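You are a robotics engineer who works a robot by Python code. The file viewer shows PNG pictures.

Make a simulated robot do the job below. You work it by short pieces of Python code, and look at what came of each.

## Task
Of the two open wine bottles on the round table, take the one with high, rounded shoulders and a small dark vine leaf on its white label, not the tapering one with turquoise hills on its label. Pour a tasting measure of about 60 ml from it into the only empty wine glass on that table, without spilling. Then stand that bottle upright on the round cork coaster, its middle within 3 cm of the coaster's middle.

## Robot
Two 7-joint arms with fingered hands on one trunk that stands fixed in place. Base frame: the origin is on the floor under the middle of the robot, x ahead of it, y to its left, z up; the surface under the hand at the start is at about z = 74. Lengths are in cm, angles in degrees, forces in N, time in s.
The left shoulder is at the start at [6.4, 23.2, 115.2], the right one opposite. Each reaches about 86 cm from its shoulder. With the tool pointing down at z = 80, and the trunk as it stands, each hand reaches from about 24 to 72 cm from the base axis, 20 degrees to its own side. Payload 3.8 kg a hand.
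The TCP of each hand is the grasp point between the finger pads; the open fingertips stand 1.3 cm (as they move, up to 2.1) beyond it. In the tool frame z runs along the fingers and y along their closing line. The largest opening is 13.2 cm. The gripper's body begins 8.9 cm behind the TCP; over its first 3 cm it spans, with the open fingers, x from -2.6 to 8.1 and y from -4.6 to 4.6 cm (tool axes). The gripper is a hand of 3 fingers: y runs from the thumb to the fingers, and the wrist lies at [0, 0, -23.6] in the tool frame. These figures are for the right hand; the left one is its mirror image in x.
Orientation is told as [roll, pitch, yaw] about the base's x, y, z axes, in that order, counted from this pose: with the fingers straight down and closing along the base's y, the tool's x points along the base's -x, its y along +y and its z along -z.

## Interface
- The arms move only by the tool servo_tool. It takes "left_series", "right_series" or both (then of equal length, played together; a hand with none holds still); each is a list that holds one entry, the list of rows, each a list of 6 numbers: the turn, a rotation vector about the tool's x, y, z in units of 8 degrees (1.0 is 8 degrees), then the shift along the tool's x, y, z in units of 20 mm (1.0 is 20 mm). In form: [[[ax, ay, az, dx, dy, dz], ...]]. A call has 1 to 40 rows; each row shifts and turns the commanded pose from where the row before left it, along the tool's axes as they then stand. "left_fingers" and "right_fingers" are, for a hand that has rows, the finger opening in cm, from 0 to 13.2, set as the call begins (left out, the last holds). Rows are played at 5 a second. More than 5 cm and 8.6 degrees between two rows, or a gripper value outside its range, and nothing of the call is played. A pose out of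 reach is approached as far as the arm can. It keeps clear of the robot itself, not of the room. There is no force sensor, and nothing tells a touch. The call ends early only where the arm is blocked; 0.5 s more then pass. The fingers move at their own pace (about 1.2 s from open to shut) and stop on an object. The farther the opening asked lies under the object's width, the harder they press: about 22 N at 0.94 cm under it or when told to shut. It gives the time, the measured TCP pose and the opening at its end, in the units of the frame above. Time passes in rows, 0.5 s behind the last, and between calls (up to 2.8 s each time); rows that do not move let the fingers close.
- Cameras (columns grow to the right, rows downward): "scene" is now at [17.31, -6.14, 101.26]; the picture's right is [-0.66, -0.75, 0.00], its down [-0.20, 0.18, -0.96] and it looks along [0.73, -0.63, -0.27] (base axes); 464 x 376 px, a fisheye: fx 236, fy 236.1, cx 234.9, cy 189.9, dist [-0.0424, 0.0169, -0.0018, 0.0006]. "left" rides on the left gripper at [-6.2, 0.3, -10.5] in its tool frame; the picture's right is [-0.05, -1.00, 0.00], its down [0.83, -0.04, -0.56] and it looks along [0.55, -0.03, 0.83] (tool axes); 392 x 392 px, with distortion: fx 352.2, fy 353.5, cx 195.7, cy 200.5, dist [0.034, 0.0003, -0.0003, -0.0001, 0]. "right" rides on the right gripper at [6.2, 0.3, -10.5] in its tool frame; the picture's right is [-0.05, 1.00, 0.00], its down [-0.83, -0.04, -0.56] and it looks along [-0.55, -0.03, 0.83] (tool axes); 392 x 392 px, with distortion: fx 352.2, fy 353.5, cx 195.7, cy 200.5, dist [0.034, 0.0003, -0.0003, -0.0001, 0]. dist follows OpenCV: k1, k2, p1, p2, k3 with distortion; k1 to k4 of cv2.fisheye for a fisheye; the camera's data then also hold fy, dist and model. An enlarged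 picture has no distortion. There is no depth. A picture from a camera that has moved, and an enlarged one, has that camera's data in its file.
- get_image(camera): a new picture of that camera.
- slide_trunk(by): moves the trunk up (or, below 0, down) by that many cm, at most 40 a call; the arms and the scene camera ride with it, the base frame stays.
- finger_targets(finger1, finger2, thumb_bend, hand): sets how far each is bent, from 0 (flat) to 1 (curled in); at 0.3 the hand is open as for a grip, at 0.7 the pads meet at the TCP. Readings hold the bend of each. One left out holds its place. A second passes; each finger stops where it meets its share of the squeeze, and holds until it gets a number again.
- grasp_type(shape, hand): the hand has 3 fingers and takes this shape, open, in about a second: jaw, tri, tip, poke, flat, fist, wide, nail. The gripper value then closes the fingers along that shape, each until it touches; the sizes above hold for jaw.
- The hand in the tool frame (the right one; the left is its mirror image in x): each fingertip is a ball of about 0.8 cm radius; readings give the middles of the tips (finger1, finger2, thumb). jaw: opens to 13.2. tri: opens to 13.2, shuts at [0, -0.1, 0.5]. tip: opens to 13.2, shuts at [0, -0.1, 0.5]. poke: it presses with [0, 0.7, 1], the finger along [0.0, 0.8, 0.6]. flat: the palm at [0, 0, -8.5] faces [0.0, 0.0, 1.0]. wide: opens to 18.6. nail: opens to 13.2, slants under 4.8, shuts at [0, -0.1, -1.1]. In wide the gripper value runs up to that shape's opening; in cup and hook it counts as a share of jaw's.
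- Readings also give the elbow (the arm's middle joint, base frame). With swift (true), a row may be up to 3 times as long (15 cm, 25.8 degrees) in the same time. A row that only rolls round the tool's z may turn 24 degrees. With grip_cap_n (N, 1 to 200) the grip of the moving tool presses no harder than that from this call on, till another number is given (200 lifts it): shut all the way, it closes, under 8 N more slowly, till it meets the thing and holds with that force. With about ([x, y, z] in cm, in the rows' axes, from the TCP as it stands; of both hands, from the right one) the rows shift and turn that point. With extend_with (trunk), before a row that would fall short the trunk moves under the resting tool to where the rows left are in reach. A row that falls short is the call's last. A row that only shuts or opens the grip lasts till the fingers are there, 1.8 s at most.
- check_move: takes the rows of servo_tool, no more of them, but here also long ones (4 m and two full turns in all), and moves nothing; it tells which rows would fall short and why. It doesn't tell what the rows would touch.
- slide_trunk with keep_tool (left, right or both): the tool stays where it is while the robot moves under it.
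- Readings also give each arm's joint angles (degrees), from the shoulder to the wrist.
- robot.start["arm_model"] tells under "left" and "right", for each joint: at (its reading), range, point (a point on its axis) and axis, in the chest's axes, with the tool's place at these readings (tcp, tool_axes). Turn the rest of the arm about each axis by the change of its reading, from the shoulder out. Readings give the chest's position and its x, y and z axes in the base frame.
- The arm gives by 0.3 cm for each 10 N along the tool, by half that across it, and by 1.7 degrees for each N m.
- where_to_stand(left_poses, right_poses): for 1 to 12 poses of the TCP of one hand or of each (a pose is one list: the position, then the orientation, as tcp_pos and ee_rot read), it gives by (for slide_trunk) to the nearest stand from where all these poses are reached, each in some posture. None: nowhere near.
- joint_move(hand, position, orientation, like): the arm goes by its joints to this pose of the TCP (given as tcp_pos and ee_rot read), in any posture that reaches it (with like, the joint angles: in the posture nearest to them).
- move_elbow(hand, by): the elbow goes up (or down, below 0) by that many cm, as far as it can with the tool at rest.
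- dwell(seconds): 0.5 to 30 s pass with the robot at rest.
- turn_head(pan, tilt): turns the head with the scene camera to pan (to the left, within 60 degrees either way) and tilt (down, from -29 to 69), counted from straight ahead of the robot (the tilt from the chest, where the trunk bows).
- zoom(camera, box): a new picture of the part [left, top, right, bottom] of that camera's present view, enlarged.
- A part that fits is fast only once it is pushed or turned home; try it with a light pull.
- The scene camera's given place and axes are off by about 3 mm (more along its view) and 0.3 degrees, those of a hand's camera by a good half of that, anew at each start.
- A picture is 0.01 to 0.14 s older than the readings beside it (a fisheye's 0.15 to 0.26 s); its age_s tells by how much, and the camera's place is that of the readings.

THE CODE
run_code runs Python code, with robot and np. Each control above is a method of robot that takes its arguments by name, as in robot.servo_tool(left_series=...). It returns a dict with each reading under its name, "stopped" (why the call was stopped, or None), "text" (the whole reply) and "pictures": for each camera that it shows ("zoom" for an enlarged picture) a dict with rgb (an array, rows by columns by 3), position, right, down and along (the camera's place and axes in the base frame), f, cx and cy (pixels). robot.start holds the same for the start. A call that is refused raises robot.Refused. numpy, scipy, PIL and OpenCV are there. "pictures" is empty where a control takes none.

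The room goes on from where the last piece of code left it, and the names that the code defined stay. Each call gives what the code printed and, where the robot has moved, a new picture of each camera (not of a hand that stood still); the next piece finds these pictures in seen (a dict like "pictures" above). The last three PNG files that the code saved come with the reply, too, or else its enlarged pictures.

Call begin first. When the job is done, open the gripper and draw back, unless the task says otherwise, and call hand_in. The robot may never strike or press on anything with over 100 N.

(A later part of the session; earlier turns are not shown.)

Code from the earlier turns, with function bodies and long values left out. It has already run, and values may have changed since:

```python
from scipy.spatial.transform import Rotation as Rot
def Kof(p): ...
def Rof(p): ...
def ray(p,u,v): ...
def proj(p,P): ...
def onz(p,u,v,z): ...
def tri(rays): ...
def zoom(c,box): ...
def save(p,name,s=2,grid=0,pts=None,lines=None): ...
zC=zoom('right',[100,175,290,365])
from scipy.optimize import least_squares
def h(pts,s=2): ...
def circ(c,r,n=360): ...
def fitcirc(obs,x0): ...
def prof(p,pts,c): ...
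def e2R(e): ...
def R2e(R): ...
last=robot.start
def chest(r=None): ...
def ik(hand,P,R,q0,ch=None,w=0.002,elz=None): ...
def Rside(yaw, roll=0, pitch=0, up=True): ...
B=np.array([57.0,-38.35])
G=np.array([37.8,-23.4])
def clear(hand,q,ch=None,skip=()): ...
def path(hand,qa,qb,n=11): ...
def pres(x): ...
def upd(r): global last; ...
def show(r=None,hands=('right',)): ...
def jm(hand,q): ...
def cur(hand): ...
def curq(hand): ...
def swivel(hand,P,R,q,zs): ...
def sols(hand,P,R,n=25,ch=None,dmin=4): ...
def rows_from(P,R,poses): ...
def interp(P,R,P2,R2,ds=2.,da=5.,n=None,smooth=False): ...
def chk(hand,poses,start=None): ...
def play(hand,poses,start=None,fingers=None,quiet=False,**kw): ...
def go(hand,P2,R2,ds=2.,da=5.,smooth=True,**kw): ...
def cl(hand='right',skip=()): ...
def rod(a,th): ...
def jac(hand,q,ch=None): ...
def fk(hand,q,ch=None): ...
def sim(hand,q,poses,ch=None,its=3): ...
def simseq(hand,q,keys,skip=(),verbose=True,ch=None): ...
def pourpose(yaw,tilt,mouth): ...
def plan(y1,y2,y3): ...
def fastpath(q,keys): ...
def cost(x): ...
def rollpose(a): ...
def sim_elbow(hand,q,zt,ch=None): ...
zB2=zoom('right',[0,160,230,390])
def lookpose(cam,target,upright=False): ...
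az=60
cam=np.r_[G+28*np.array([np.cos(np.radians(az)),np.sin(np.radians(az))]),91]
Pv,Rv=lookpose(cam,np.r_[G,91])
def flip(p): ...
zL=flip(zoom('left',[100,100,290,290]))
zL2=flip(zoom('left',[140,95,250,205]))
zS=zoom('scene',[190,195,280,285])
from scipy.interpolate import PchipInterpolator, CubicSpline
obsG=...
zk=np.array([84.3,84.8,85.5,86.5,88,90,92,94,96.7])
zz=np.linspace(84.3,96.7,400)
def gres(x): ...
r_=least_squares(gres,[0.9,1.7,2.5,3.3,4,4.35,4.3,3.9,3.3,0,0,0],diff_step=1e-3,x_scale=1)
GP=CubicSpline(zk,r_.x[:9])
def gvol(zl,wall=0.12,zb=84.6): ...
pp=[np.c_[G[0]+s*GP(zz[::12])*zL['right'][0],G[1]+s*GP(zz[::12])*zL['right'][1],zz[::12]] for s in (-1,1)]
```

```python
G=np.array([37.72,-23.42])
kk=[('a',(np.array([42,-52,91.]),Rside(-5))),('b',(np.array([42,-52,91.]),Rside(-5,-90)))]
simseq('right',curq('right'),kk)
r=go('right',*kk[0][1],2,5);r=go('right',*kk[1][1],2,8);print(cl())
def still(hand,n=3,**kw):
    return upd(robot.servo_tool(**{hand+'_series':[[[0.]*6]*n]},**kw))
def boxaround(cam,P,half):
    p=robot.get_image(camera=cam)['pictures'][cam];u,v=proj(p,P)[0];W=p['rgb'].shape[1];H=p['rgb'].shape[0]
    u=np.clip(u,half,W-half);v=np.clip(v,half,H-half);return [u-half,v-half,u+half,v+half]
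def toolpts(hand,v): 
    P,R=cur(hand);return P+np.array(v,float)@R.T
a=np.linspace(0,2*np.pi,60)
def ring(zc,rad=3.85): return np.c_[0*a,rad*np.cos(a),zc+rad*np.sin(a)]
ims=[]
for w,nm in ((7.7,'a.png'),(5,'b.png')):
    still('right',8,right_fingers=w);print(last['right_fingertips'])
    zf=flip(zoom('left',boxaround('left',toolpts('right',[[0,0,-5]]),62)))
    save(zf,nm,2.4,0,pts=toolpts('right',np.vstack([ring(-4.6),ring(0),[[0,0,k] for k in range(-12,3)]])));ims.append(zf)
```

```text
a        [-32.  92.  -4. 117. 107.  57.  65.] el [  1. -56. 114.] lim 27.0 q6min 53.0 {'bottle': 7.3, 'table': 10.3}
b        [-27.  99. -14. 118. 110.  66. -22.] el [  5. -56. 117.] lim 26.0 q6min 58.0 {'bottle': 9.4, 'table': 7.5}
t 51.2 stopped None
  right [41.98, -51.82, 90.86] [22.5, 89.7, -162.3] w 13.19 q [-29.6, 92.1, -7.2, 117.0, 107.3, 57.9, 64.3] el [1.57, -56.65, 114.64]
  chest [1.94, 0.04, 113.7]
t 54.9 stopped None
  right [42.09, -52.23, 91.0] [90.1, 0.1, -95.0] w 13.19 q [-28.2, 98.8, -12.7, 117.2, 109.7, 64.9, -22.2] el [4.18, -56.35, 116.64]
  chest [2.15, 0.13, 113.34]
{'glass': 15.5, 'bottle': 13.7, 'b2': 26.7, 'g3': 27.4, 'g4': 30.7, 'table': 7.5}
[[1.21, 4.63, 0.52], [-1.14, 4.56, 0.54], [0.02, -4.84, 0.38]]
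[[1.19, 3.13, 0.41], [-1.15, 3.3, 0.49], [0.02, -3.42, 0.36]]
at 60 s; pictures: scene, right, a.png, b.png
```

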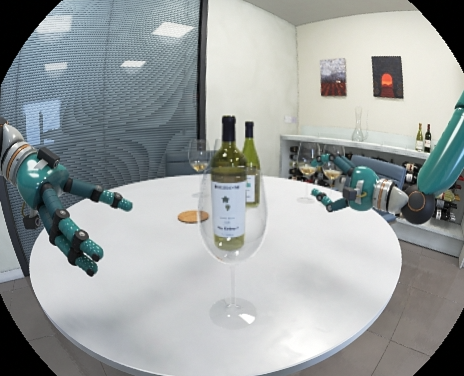

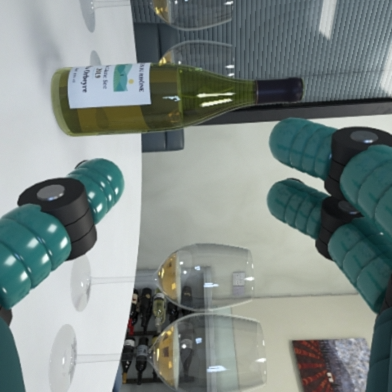

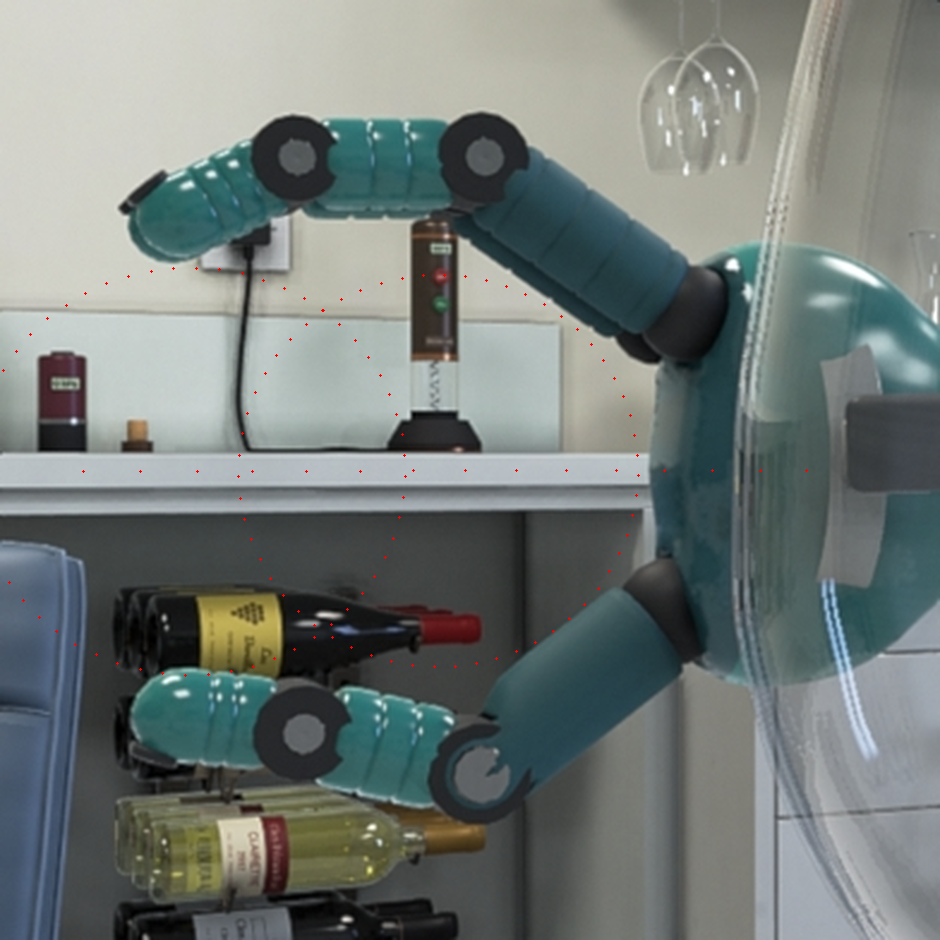

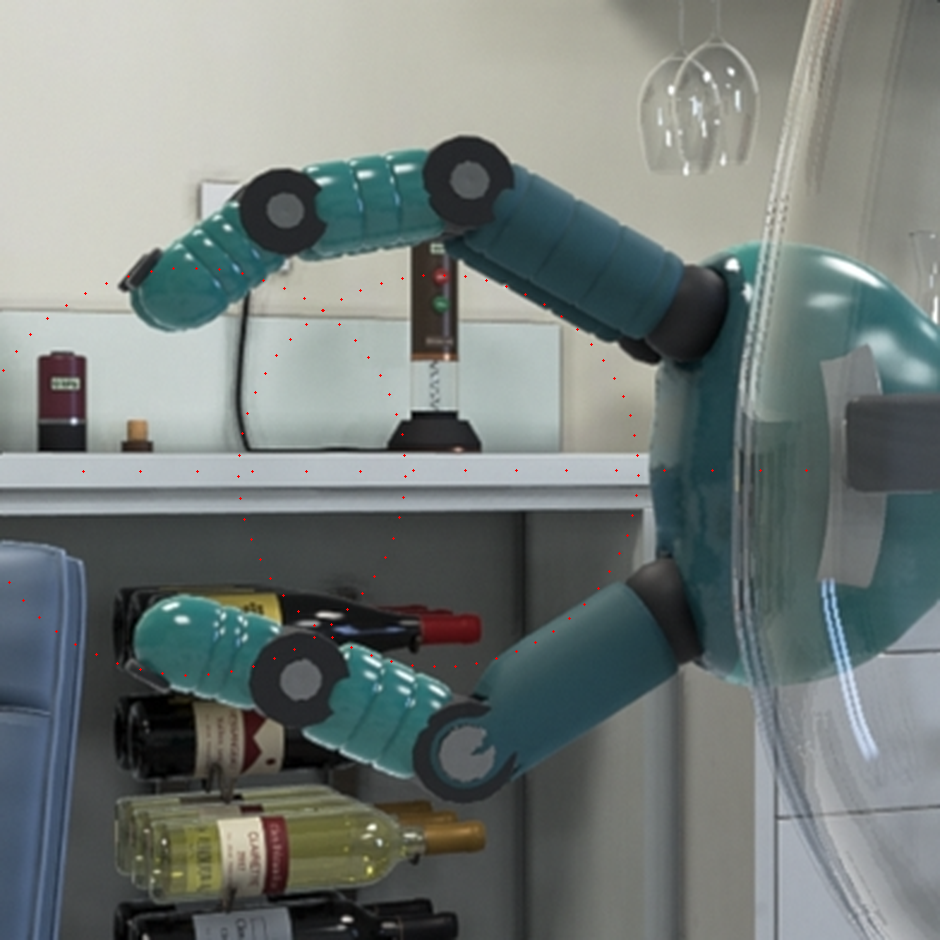

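```python
HG=11.5;DG=4.2
R1=Rside(10);Ppre=np.r_[B,74+HG]-R1[:,2]*9
kk=[('a',(np.array([42,-52,91.]),Rside(-5))),('s3',(np.array([44,-47,88.]),R1)),('pre',(Ppre,R1))]
simseq('right',curq('right'),kk)
r=go('right',*kk[0][1],2,8,fingers=13.2)
for nm,k in kk[1:]:
    r=go('right',*k,1.5,4);print(cl())
```

```text
a        [-32.  91.  -3. 117. 106.  57.  64.] el [  1. -56. 114.] lim 27.0 q6min 57.0 {'bottle': 9.4, 'table': 7.5}
s3       [-17.  87. -16. 110.  86.  49.  78.] el [  2. -56. 111.] lim 28.0 q6min 49.0 {'glass': 10.5, 'bottle': 7.8, 'table': 8.0}
pre      [ -2.  74. -22. 112.  93.  38.  59.] el [  3. -55. 103.] lim 32.0 q6min 38.0 {'glass': 4.4, 'bottle': 4.9, 'table': 5.5}
t 63.9 stopped None
  right [41.92, -51.95, 90.97] [122.2, 89.6, -63.1] w 13.2 q [-28.7, 92.4, -8.7, 116.9, 107.6, 59.0, 64.0] el [1.69, -56.54, 115.05]
  chest [1.84, -0.01, 113.85]
t 65.7 stopped None
  right [43.85, -46.88, 88.19] [-83.5, 89.8, 106.8] w 13.2 q [-15.4, 87.7, -18.7, 109.5, 85.9, 49.3, 77.7] el [2.11, -56.6, 111.24]
  chest [1.84, 0.0, 113.85]
{'glass': 10.4, 'bottle': 8.0, 'b2': 23.3, 'g3': 24.8, 'g4': 27.6, 'table': 8.3}
t 68.6 stopped None
  right [48.35, -40.05, 85.38] [-74.0, 89.9, 115.7] w 13.2 q [-0.3, 74.5, -23.8, 111.7, 93.8, 38.5, 58.3] el [3.41, -55.03, 102.47]
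  chest [1.99, 0.04, 113.3]
{'glass': 4.5, 'bottle': 4.7, 'b2': 22.1, 'g3': 30.8, 'g4': 31.9, 'table': 5.3}
at 69 s; pictures: scene, right
```

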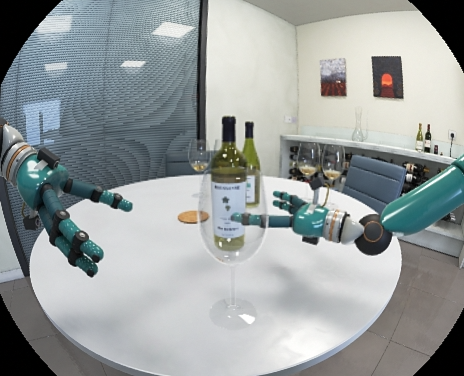

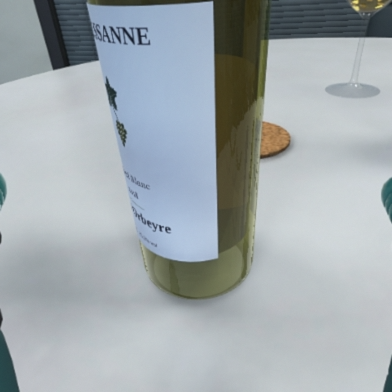

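```python
V2=dict(seen)
save(V2['right'],'a.png',2.5,50,pts=np.vstack([circ([*B,74.0],3.75,60),circ([*B,85.5],3.93,60)]))
zBs=zoom('scene',[160,112,300,252]);save(zBs,'b.png',2,50)
```

```text
at 69 s; pictures: a.png, b.png
```

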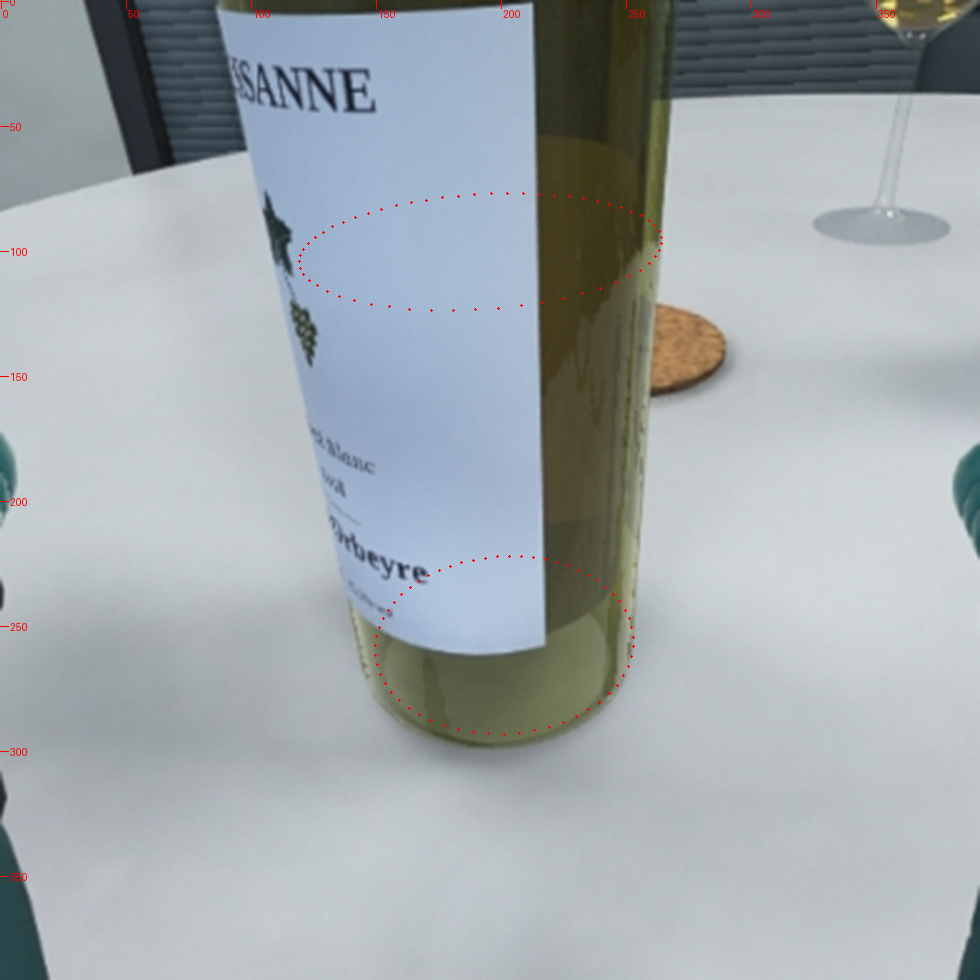

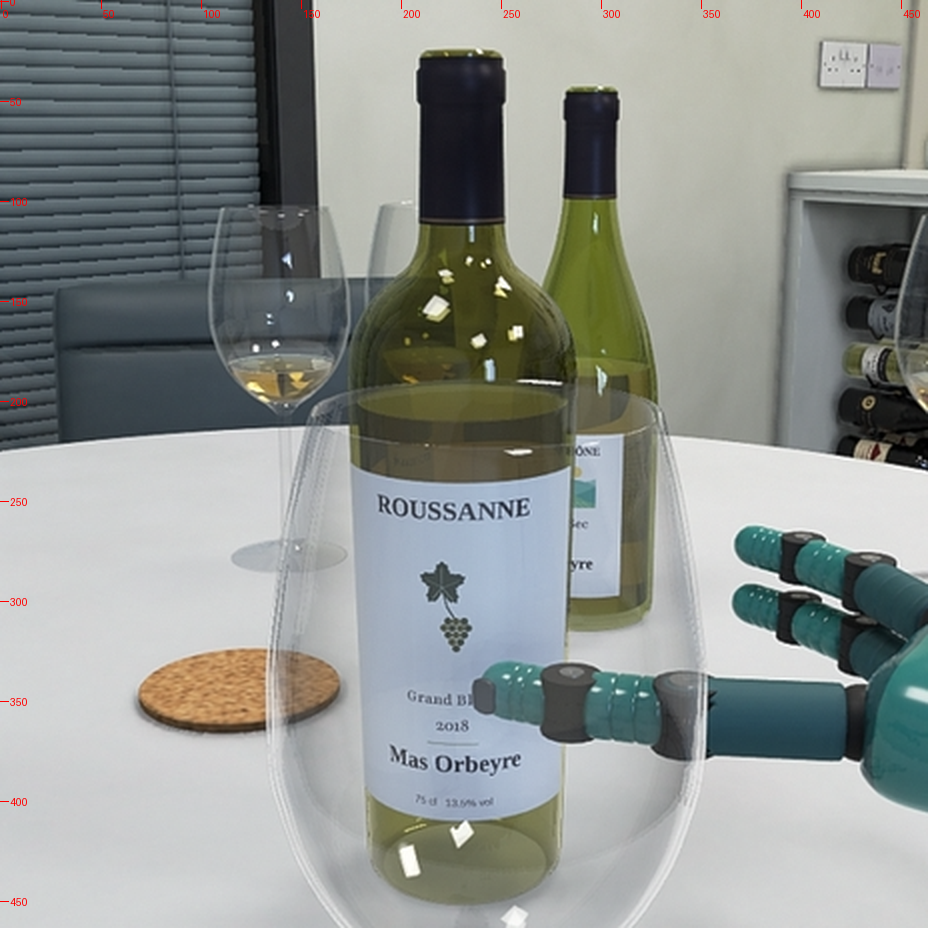

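```python
obsB=[(V2['right'],h([(218,15),(245,150),(272,268),(308,420),(347,590),(366,680),(676,15),(668,150),(660,280),(650,420),(640,560),(634,650)],2.5),1.0),
 (zB2,h([(275,160),(312,300),(350,440),(388,585),(0,400),(80,560),(160,705)]),1.0),
 (zC,h([(279,440),(290,300),(305,170),(312,115),(508,440),(494,300),(478,160),(471,110)]),0.7),
 (zBs,h([(349,390),(351,465),(358,620),(365,790),(576,390),(574,465),(569,620),(563,790)]),0.5)]
def bres(x):
    o_=[]
    for p,pts,w in obsB:
        for u,v in pts:
            zr=prof(p,[(u,v)],x[:2])[0];o_.append(w*(abs(zr[1])-(x[2]+x[3]*(zr[0]-85.5))))
    return np.array(o_)
r_=least_squares(bres,[56.6,-38.2,3.9,0]);print(r_.x,r_.fun.round(2))
Bn=r_.x[:2]
print(prof(zBs,h([(421,52),(502,52),(417,80),(506,80),(420,120),(504,120),(419,222),(505,222),(413,255),(512,255),(388,282),(537,282),(365,310),(561,310),(353,345),(573,345),(349,390),(576,390)]),Bn))
print(onz(V2['right'],*h([(495,746)],2.5)[0],74.2)-np.r_[Bn,74.2])
```

```text
[ 56.24  -38.268   3.987   0.016] [ 0.1   0.15  0.12  0.04 -0.04 -0.06 -0.02  0.01  0.05  0.05  0.05  0.06  0.02  0.02  0.04  0.02 -0.07  0.05  0.01 -0.16 -0.04 -0.04 -0.07 -0.06
 -0.04 -0.06 -0.12 -0.06 -0.03 -0.04 -0.02 -0.05 -0.04 -0.05 -0.06]
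[[103.885  -1.296]
 [103.887   1.39 ]
 [102.997  -1.442]
 [102.998   1.524]
 [101.713  -1.361]
 [101.713   1.458]
 [ 98.355  -1.444]
 [ 98.35    1.496]
 [ 97.243  -1.667]
 [ 97.235   1.738]
 [ 96.333  -2.542]
 [ 96.319   2.605]
 [ 95.385  -3.355]
 [ 95.364   3.444]
 [ 94.181  -3.801]
 [ 94.153   3.876]
 [ 92.603  -3.983]
 [ 92.566   4.004]]
[-3.537 -0.564  0.   ]
at 69 s; pictures: none, as the robot has not moved
```

```python
print(onz(zC,*h([(393,696)])[0],103.9),onz(zC,*h([(393,725)])[0],103.8),onz(zC,*h([(393,667)])[0],103.9),onz(zC,*h([(390,57)])[0],74.2))
print(onz(zB2,*h([(255,765)])[0],74.2),onz(zBs,*h([(465,905)])[0],74.2)-np.r_[Bn,74.2])
save(zC,'a.png',2,50,pts=np.vstack([circ([*Bn,74.3],3.75,40),circ([*Bn,103.9],1.35,40),circ([*Bn,92.1],3.7,40)]))
save(zB2,'b.png',2,50,pts=np.vstack([circ([*Bn,74.3],3.75,40),circ([*Bn,92.1],3.7,60)]))
```

```text
[ 57.309 -38.258 103.9  ] [ 58.914 -38.343 103.8  ] [ 55.907 -38.183 103.9  ] [ 53.137 -38.22   74.2  ]
[ 52.422 -38.792  74.2  ] [-2.698  2.277  0.   ]
at 69 s; pictures: a.png, b.png
```

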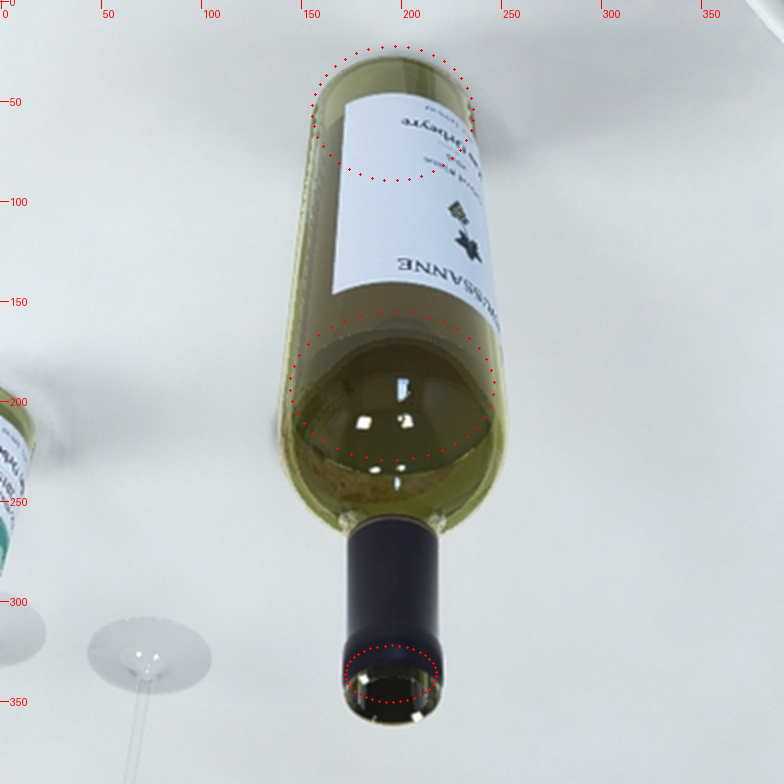

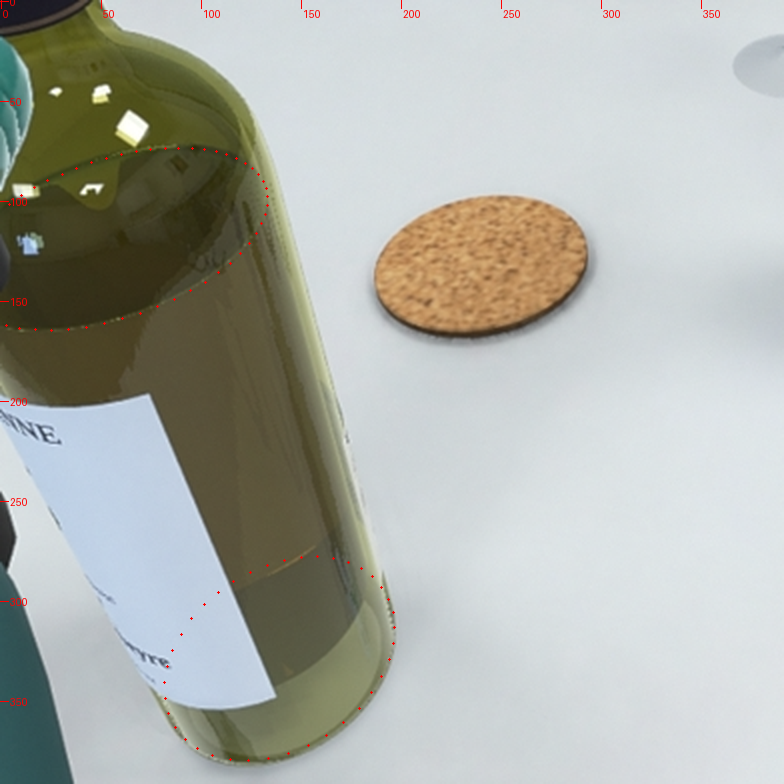

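```python
B=np.array([56.4,-38.27])
r=go('right',np.r_[B,74+HG]-R1[:,2]*2,R1,1,3);print(cl())
V3={'right':robot.get_image(camera='right')['pictures']['right']}
save(V3['right'],'a.png',2.5,50,pts=np.vstack([circ([*Bn,74.3],3.75,60),circ([*Bn,85.5],3.95,60)]))
zBs2=zoom('scene',[170,160,300,290]);save(zBs2,'b.png',2,50,pts=toolpts('right',last['right_fingertips']))
```

```text
t 71.5 stopped None
  right [54.32, -38.49, 85.49] [-86.0, 89.8, 104.2] w 13.2 q [11.4, 69.0, -25.7, 105.6, 97.9, 30.7, 53.6] el [6.87, -53.74, 99.19]
  chest [1.99, 0.04, 113.3]
{'glass': 6.8, 'bottle': 0.6, 'b2': 18.2, 'g3': 31.3, 'g4': 31.8, 'table': 5.5}
at 72 s; pictures: scene, right, a.png, b.png
```

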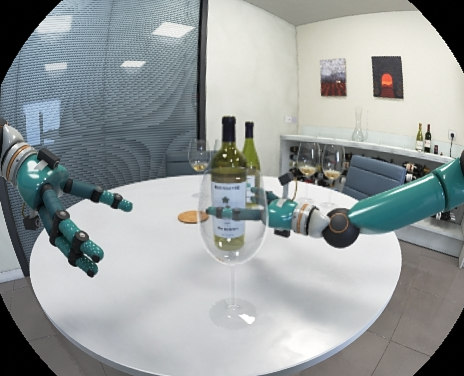

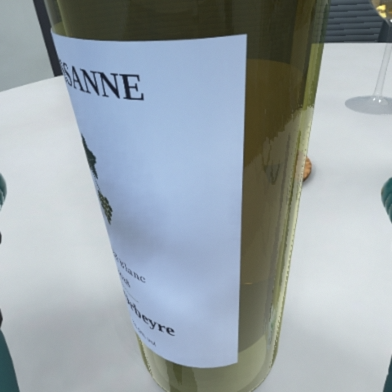

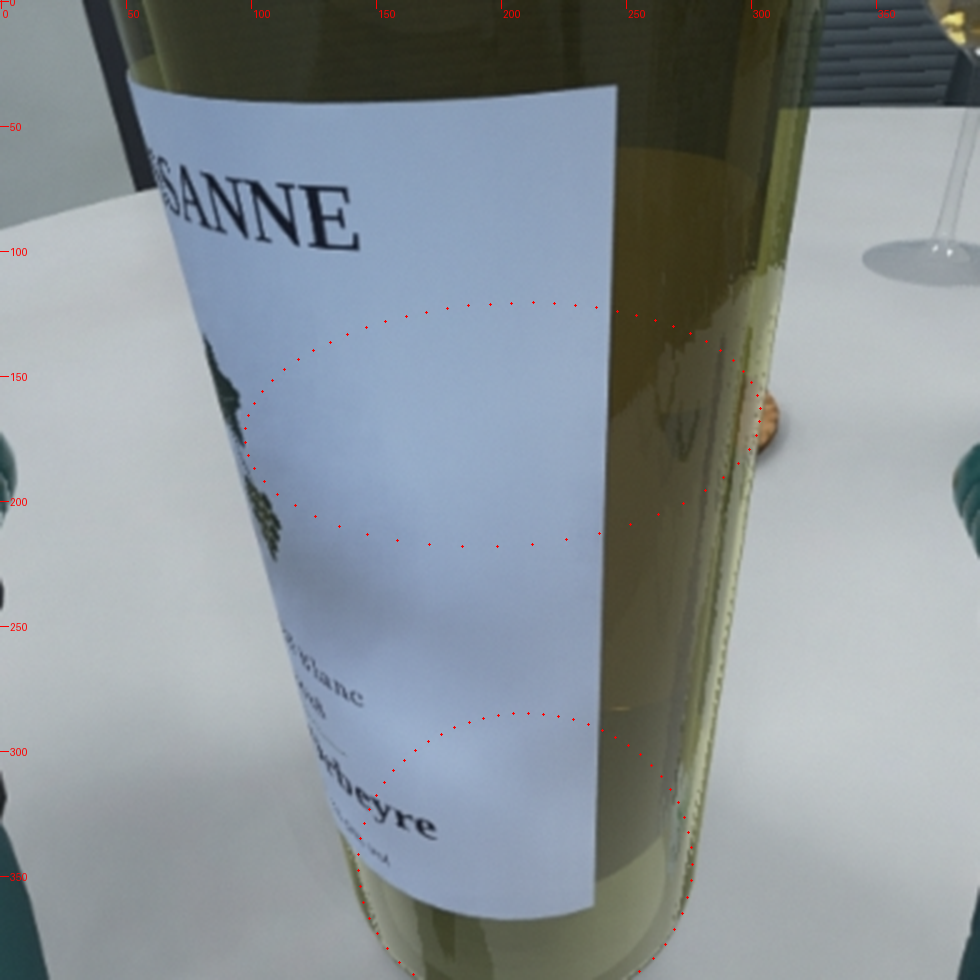

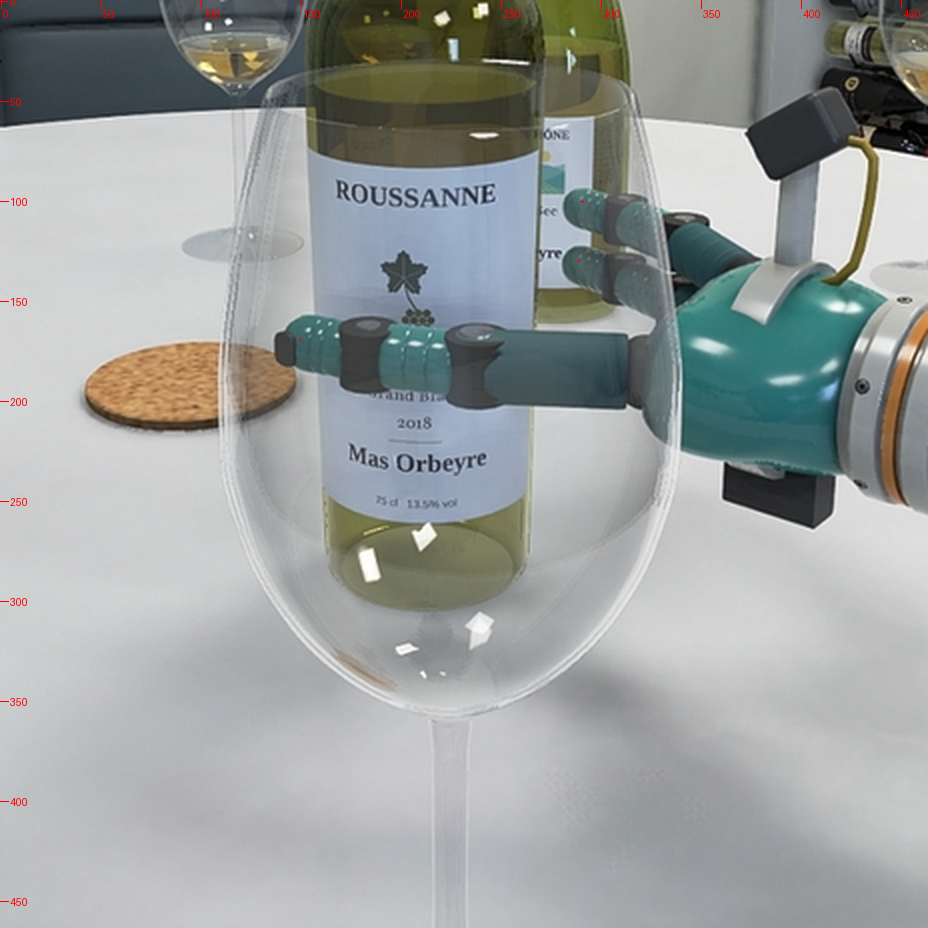

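```python
for a2,a3,ab,ac in (((533,3),(617,85),(150,394),(333,294)),((545,645),(594,906),(277,697),(345,102))):
    rs=[ray(V2['right'],*h([a2],2.5)[0]),ray(V3['right'],*h([a3],2.5)[0]),ray(zB2,*h([ab])[0])]
    X,e=tri(rs);print(X,np.round(e,2),np.linalg.norm(X[:2]-Bn),'zC',proj(zC,X)*2+.5,ac)
    print('  two',tri(rs[:2]))
obsB=obsB[:2]+[(V3['right'],h([(108,0),(126,75),(165,215),(205,350),(245,490),(290,650),(330,805),(358,895),(826,0),(808,120),(785,270),(755,460),(730,630),(707,790),(695,880)],2.5),1.5),obsB[3]]
r_=least_squares(bres,[56.6,-38.2,3.9,0]);print(r_.x,r_.fun.round(2))
```

```text
[ 52.364 -40.277  90.391] [0.04 0.15 0.13] 4.366351272565999 zC [[330.113 278.563]] (333, 294)
  two (array([ 53.867, -40.089,  90.252]), [0.034745992638721385, 0.034745992638721045])
[ 52.769 -40.154  77.582] [0.07 0.06 0.12] 3.9502908197276816 zC [[344.776  92.875]] (345, 102)
  two (array([ 52.771, -40.13 ,  77.664]), [0.021777041364237748, 0.021777041364240402])
[ 56.229 -38.225   4.038   0.019] [-0.    0.04  0.02 -0.04 -0.12 -0.12 -0.04  0.    0.04  0.06  0.07  0.09 -0.01  0.    0.04  0.04 -0.17 -0.03 -0.05  0.06  0.11  0.12  0.08  0.05
  0.01  0.05 -0.08 -0.08 -0.05 -0.03 -0.03 -0.    0.03  0.07 -0.11 -0.08 -0.07 -0.05 -0.07 -0.06 -0.06 -0.06]
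at 72 s; pictures: none, as the robot has not moved
```

```python
B=np.array([56.25,-38.25]);DG=4.1
Pg=np.r_[B,74+HG]+R1[:,2]*DG
r=go('right',Pg,R1,0.8,3)
P,R=cur('right');print('bottle in tool',R.T@(np.r_[B,74+HG]-P))
if np.linalg.norm(P-Pg)>0.15: r=go('right',Pg,R1,0.8,3)
still('right',5,right_fingers=8.5);print(last['right_fingertips'])
zq=zoom('scene',[170,112,300,262]);save(zq,'b.png',2,50,pts=np.vstack([circ([*B,74.3],3.75,40),circ([*B,103.9],1.35,20)]))
```

```text
t 74.4 stopped None
  right [60.56, -37.72, 85.44] [-82.4, 89.9, 107.7] w 13.2 q [22.4, 63.6, -27.7, 96.6, 99.3, 24.3, 51.7] el [10.99, -51.58, 96.63]
  chest [1.99, 0.04, 113.3]
bottle in tool [ 0.059 -0.234 -4.336]
t 75.0 stopped None
  right [60.05, -37.39, 85.79] [70.1, 89.9, -100.0] w 13.2 q [22.3, 64.3, -28.6, 97.7, 101.7, 25.5, 49.2] el [11.24, -51.96, 97.19]
  chest [1.98, 0.04, 113.34]
[[1.2, 5.14, 0.46], [-1.13, 5.13, 0.48], [-0.02, -5.22, 0.34]]
at 77 s; pictures: scene, right, b.png
```

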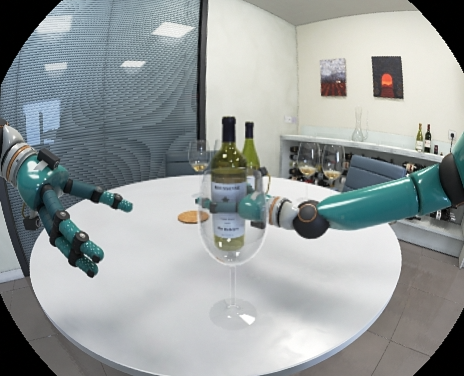

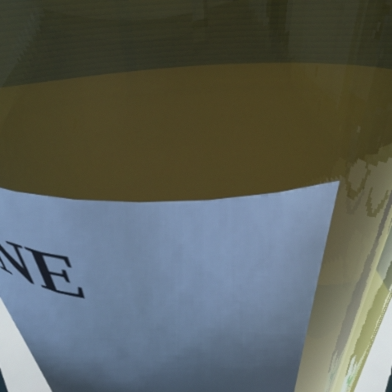

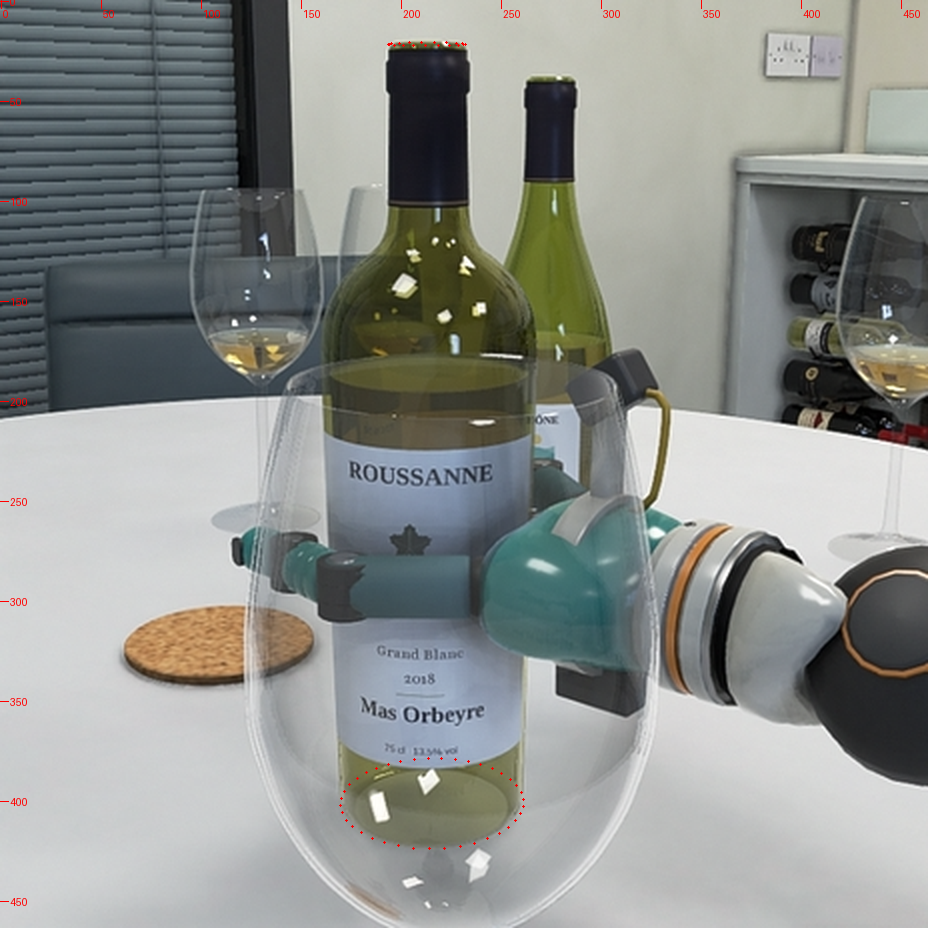

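```python
Vb=robot.get_image(camera='right')['pictures']['right']
r=upd(robot.servo_tool(right_series=[[[0,0,0,0,0,0.075]]+[[0.]*6]*2]))
r=still('right',10,right_fingers=0,grip_cap_n=6);print(r['right_gripper_width'],r['right_fingertips'],r['right_bend'])
r=still('right',6,right_fingers=0,grip_cap_n=200);print(r['right_gripper_width'],r['right_fingertips'],r['right_bend']);show()
print(r['text'])
zq=zoom('scene',[170,112,300,262]);save(zq,'b.png',2,50,pts=np.vstack([circ([*B,74.3],3.75,40),circ([*B,103.9],1.35,20)]))
```

```text
4.44 [[1.19, 2.83, 0.52], [-1.19, 2.66, 0.49], [-0.01, -3.32, 0.41]] [0.58, 0.59, 0.55]
4.32 [[1.19, 2.47, 0.31], [-1.24, 2.33, 0.4], [-0.02, -3.0, 0.27]] [0.61, 0.61, 0.55]
t 82.7 stopped None
  right [60.43, -37.34, 85.61] [71.4, 89.9, -98.8] w 4.32 q [22.7, 63.9, -28.7, 97.3, 101.8, 25.4, 49.0] el [11.07, -51.87, 96.8]
  chest [1.99, 0.06, 113.34]
clock: 82.7
left_tcp_pos: [45.67, -9.52, 90.42]
left_ee_rot: [-4.6, 56.2, 54.3]
left_gripper_width: 13.19
left_shape: jaw
left_bend: [0.3, 0.3, 0.3]
left_fingertips: [[-1.21, 7.42, 0.48], [1.21, 7.42, 0.56], [0.02, -7.53, 0.36]]
left_joint angles: [97.0, 37.8, -81.9, 75.3, -34.6, 59.4, 1.8]
left_elbow: [37.89, 30.56, 110.02]
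right_tcp_pos: [60.43, -37.34, 85.61]
right_ee_rot: [71.4, 89.9, -98.8]
right_gripper_width: 4.32
right_shape: jaw
right_bend: [0.61, 0.61, 0.55]
right_fingertips: [[1.19, 2.47, 0.31], [-1.24, 2.33, 0.4], [-0.02, -3.0, 0.27]]
right_joint angles: [22.7, 63.9, -28.7, 97.3, 101.8, 25.4, 49.0]
right_elbow: [11.07, -51.87, 96.8]
right joints allow a turn about the tool's z of: [200.0, -230.0]
trunk travel left (down, up): [-43.1, 5.1]
chest position: [1.99, 0.06, 113.34]
chest axes: [[0.9449, -0.0001, -0.3273], [0.0, 1.0, -0.0002], [0.3273, 0.0002, 0.9449]]
head pan, tilt: [-41.0, 15.7]
at 83 s; pictures: scene, right, b.png
```

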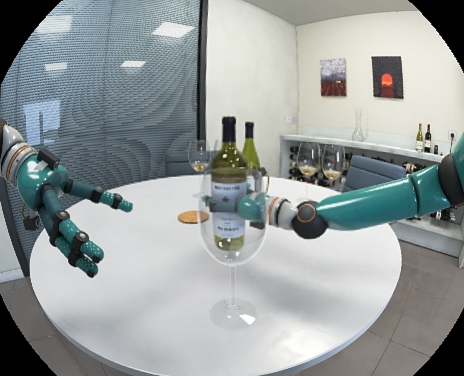

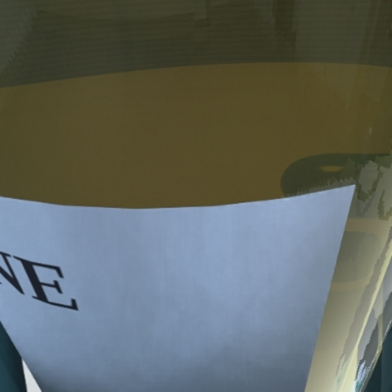

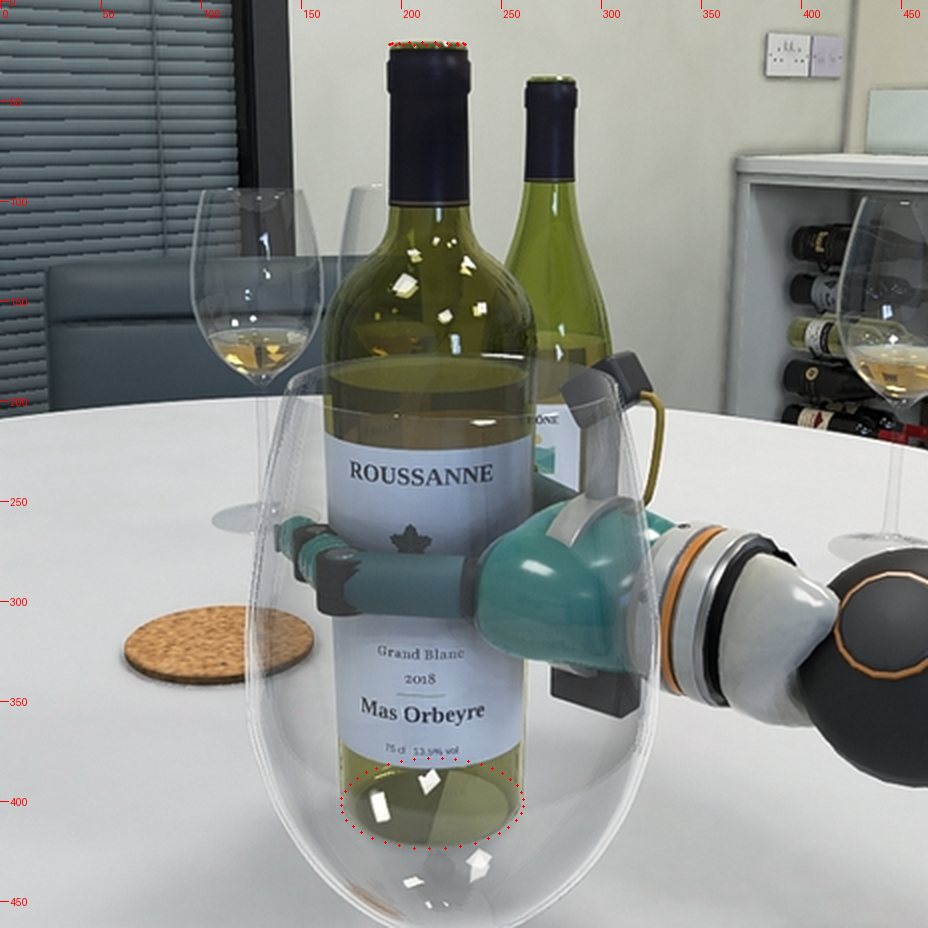

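```python
Vg=seen['right']
CMD={'right':(np.array([60.35,-37.42,85.62]),R1.copy())}
def cplay(hand,poses,**kw):
    r=play(hand,poses,start=CMD[hand],**kw);CMD[hand]=(np.array(poses[-1][0],float),poses[-1][1])
    if r['stopped']: CMD[hand]=cur(hand)
    return r
def cgo(hand,P2,R2,ds=1.,da=3.,n=None,**kw):
    P,R=CMD[hand];return cplay(hand,interp(P,R,P2,R2,ds,da,n=n,smooth=True),**kw)
def err(hand='right'):
    P,R=cur(hand);Pc,Rc=CMD[hand];print('  meas-cmd',(P-Pc).round(2),'rot(tool)',Rot.from_matrix(Rc.T@R).as_rotvec(degrees=True).round(2),'tips',last[hand+'_fingertips'])
GRASP=(CMD['right'][0].copy(),R1.copy())
r=cgo('right',GRASP[0]+[0,0,2.5],R1,n=10);err()
zq=zoom('scene',[170,105,300,255]);save(zq,'b.png',2,50,pts=np.vstack([circ([*B,76.8],3.75,40),circ([*B,106.4],1.35,20)]))
```

```text
t 84.9 stopped None
  right [60.39, -37.46, 88.15] [112.8, 89.7, -57.5] w 4.32 q [22.4, 66.9, -27.3, 101.3, 109.3, 25.4, 43.5] el [11.14, -52.61, 98.7]
  chest [2.12, -0.08, 113.34]
  meas-cmd [ 0.04 -0.04  0.03] rot(tool) [-0.3   0.12 -0.28] tips [[1.19, 2.47, 0.31], [-1.24, 2.33, 0.4], [-0.02, -3.0, 0.27]]
at 85 s; pictures: scene, right, b.png
```

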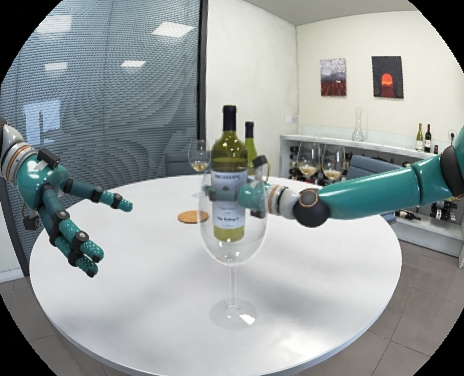

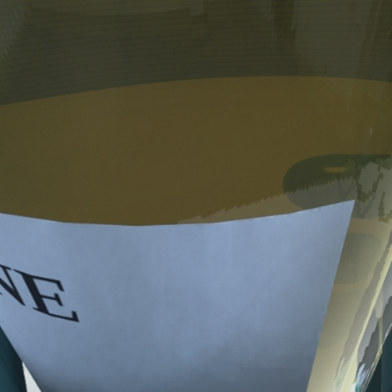

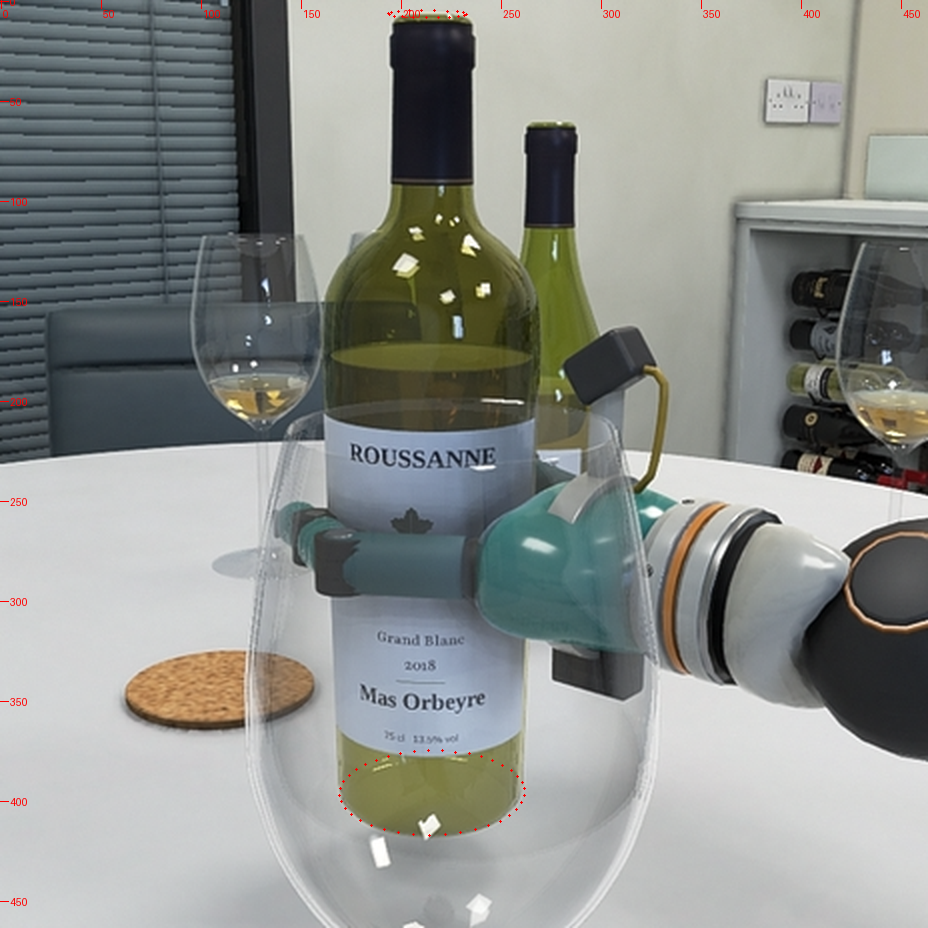

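```python
def labelcorner(p):
    im=p['rgb'].astype(float);m=(im[...,2]>im[...,1]+3)&(im[...,2]>90)
    top=[np.argmax(m[100:,c])+100 for c in (40,130,220,300)]
    right=[391-np.argmax(m[rw,::-1]) for rw in (260,300)]
    return top,right
def gripcheck():
    p=robot.get_image(camera='right')['pictures']['right'];print('  label',np.array(labelcorner(p)[0]),np.array(labelcorner(p)[1]));return p
print(labelcorner(Vg));gripcheck()
upd(robot.dwell(seconds=5));gripcheck()
# bottle model
bz=np.array([0,0.4,3,11.5,17,18.6,20.15,21.35,22.3,23.2,24.35,27.7,29.9]);br=np.array([3.4,3.76,3.8,3.95,4.02,4.0,3.84,3.4,2.57,1.70,1.47,1.41,1.35])
def inner(wall=0.3,zb=0.9):
    z=np.linspace(zb,29.9,300);f=PchipInterpolator(bz,br);ri=f(z)-wall*np.sqrt(1+f(z,1)**2);ri=np.where(z>24.3,np.interp(z,[24.3,27,29.9],[1.47-wall,1.0,0.95]),np.maximum(ri,1.47-wall));return z,ri
def vol_below(tilt,head=0,wall=0.3):
    z,ri=inner(wall);t=np.radians(tilt)
    # height = z cos t - y sin t (y toward the low side); lip at z=29.9,y=0.95
    H=29.9*np.cos(t)-0.95*np.sin(t)+head
    y0=np.clip((z*np.cos(t)-H)/np.sin(t)/ri,-1,1);A=ri**2*(np.arccos(y0)-y0*np.sqrt(1-y0**2));return np.trapezoid(A,z)
z_,ri=inner();V0=np.trapezoid((np.pi*ri**2)[z_<18.1],z_[z_<18.1]);print('V0',V0,'total',np.trapezoid(np.pi*ri**2,z_))
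for t in range(60,92,2): print(t,round(V0-vol_below(t),0),round(V0-vol_below(t,0.3),0))
```

```text
([np.int64(202), np.int64(209), np.int64(206), np.int64(195)], [np.int64(336), np.int64(325)])
  label [219 226 222 211] [338 328]
  label [219 226 222 211] [339 328]
V0 703.6669865264269 total 885.8788547963062
60 -177.0 -179.0
62 -177.0 -179.0
64 -176.0 -178.0
66 -175.0 -178.0
68 -171.0 -177.0
70 -164.0 -172.0
72 -153.0 -165.0
74 -136.0 -152.0
76 -113.0 -133.0
78 -80.0 -106.0
80 -33.0 -66.0
82 36.0 -6.0
84 124.0 77.0
86 221.0 171.0
88 320.0 270.0
90 418.0 370.0
at 90 s; pictures: scene, right
```

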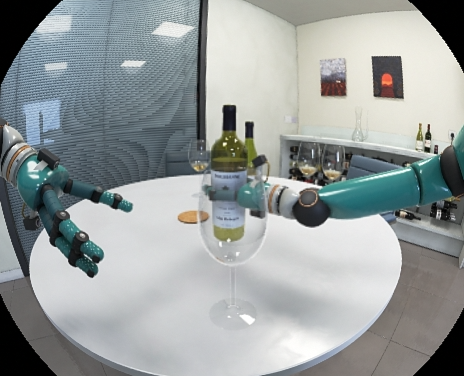

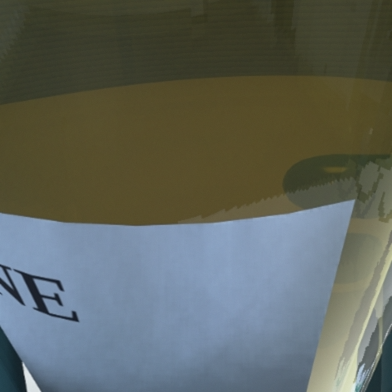

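```python
MT=np.array([18.13,0.10,-4.21]);AXT=np.array([1.,0,0])
Y2=20;U=Rside(Y2,-90)[:,0]
def ppose(tilt,mouth,yaw=None):
    R=Rside(Y2 if yaw is None else yaw,-tilt);return np.array(mouth,float)-R@MT,R
def bottlepts(P,R):
    return [(P+R@(MT-AXT*(29.9-z)),np.interp(z,bz,br)) for z in np.linspace(0,29.9,40)]
def bclear(P,R):
    zs=np.linspace(84.3,96.7,40);rs=GP(zs);best=1e9;tb=1e9
    for c,rad in bottlepts(P,R):
        d=np.hypot(np.linalg.norm(c[:2]-G)-rs,c[2]-zs).min()-rad;best=min(best,d);tb=min(tb,c[2]-rad*np.sqrt(1-R[2,0]**2)-74)
    return round(best,1),round(tb,1)
def pathclear(P,R,P2,R2):
    c=np.array([bclear(*x) for x in interp(P,R,P2,R2,1,3)]);return c.min(0)
K_lift=(GRASP[0]+[0,0,5],R1)
K45=ppose(45,np.r_[G,109]-U*8)
K65=ppose(65,np.r_[G,103]-U*3)
K74=ppose(74,np.r_[G,100.2]-U*1.3)
K83=ppose(83,np.r_[G,99.7]-U*1.3)
ks=[CMD['right'],K_lift,K45,K65,K74,K83]
for a_,b_ in zip(ks[:-1],ks[1:]): print(pathclear(*a_,*b_))
simseq('right',curq('right'),[(str(i),k) for i,k in enumerate(ks[1:])],skip=('bottle',))
print(chk('right',sum([interp(*a_,*b_,4,8) for a_,b_ in zip(ks[:-1],ks[1:])],[]),start=CMD['right']))
r=cgo('right',*K_lift,n=8);err()
r=cgo('right',*K45,n=36);err();gripcheck()
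```

```text
[15.3  3.2]
[8.9 5. ]
[ 4.1 11.6]
[ 1.4 13.7]
[ 1.3 15.8]
0        [ 23.  71. -27. 105. 116.  26.  40.] el [ 11. -54. 100.] lim 39.0 q6min 26.0 {'glass': 7.7, 'table': 9.3}
1        [-14. 105. -14. 116.  92.  49.  38.] el [  8. -56. 119.] lim 28.0 q6min 26.0 {'glass': 8.0, 'table': 10.9}
2        [-12. 101. -15. 118.  92.  47.  14.] el [  7. -56. 117.] lim 26.0 q6min 47.0 {'glass': 8.5}
3        [-11. 101. -15. 119.  93.  46.   4.] el [  7. -56. 117.] lim 25.0 q6min 46.0 {'glass': 7.6, 'table': 11.9}
4        [-18. 112. -13. 120.  98.  55.  -2.] el [ 10. -55. 122.] lim 24.0 q6min 48.0 {'glass': 7.6}
every row is in reach
right fingertips at the last pose, as now bent (base frame): [[48.1, -39.1, 100.0], [49.0, -41.3, 99.7], [48.3, -39.6, 94.5]]
t 91.9 stopped None
  right [60.25, -37.61, 90.66] [105.9, 89.7, -64.3] w 4.32 q [22.6, 70.6, -26.8, 104.7, 116.2, 26.2, 39.6] el [11.38, -53.68, 100.06]
  chest [2.12, -0.09, 113.34]
  meas-cmd [-0.1  -0.19  0.04] rot(tool) [-0.2   0.08 -0.29] tips [[1.19, 2.47, 0.31], [-1.24, 2.33, 0.4], [-0.02, -3.0, 0.27]]
t 100.0 stopped None
  right [48.56, -41.46, 96.18] [89.8, 44.8, -70.2] w 4.31 q [-14.3, 105.8, -14.3, 116.1, 92.9, 50.0, 38.1] el [8.4, -55.63, 119.13]
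  chest [2.1, -0.1, 113.34]
  meas-cmd [-0.21  0.02  0.07] rot(tool) [ 0.06 -0.14 -0.2 ] tips [[1.19, 2.47, 0.31], [-1.24, 2.33, 0.4], [-0.02, -2.94, 0.17]]
  label [223 230 226 216] [341 330]
at 100 s; pictures: scene, right
```

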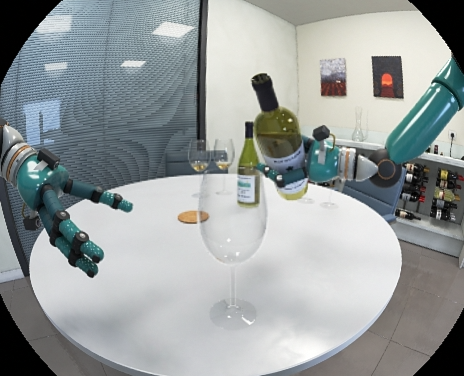

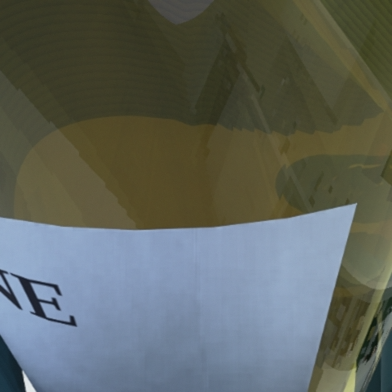

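```python
K64=ppose(64,np.r_[G,102.5]-U*1.3);print(pathclear(*CMD['right'],*K64))
r=cgo('right',*K64,n=25);err();gripcheck()
def bottleoverlay(P=None,R=None):
    if P is None: P,R=cur('right')
    x=R@AXT;e1=np.cross(x,[0,0,1.]);e1/=np.linalg.norm(e1);e2=np.cross(x,e1);M=P+R@MT;a=np.linspace(0,2*np.pi,24)
    return np.vstack([M-x*(29.9-z)+np.interp(z,bz,br)*(np.cos(a)[:,None]*e1+np.sin(a)[:,None]*e2) for z in (29.9,24.35,18.6,0.4)])
ov=np.vstack([bottleoverlay(*CMD['right']),circ([*G,96.7],3.37,30)])
zl=flip(robot.get_image(camera='left')['pictures']['left']);save(zl,'a.png',2.5,50,pts=ov)
zs=zoom('scene',[185,110,315,240]);save(zs,'b.png',2,50,pts=ov)
```

```text
[ 2.6 11.5]
t 106.7 stopped None
  right [47.47, -38.46, 94.42] [89.7, 25.8, -70.1] w 4.01 q [-6.8, 98.1, -20.6, 120.1, 93.8, 45.2, 9.5] el [6.26, -56.54, 115.67]
  chest [1.89, 0.0, 113.77]
  meas-cmd [-0.21  0.01 -0.04] rot(tool) [ 0.26 -0.09 -0.2 ] tips [[1.2, 1.89, 0.23], [-1.17, 1.6, 0.13], [-0.02, -2.96, 0.29]]
  label [264 277 278 100] [ 23 290]
at 107 s; pictures: scene, right, a.png, b.png
```

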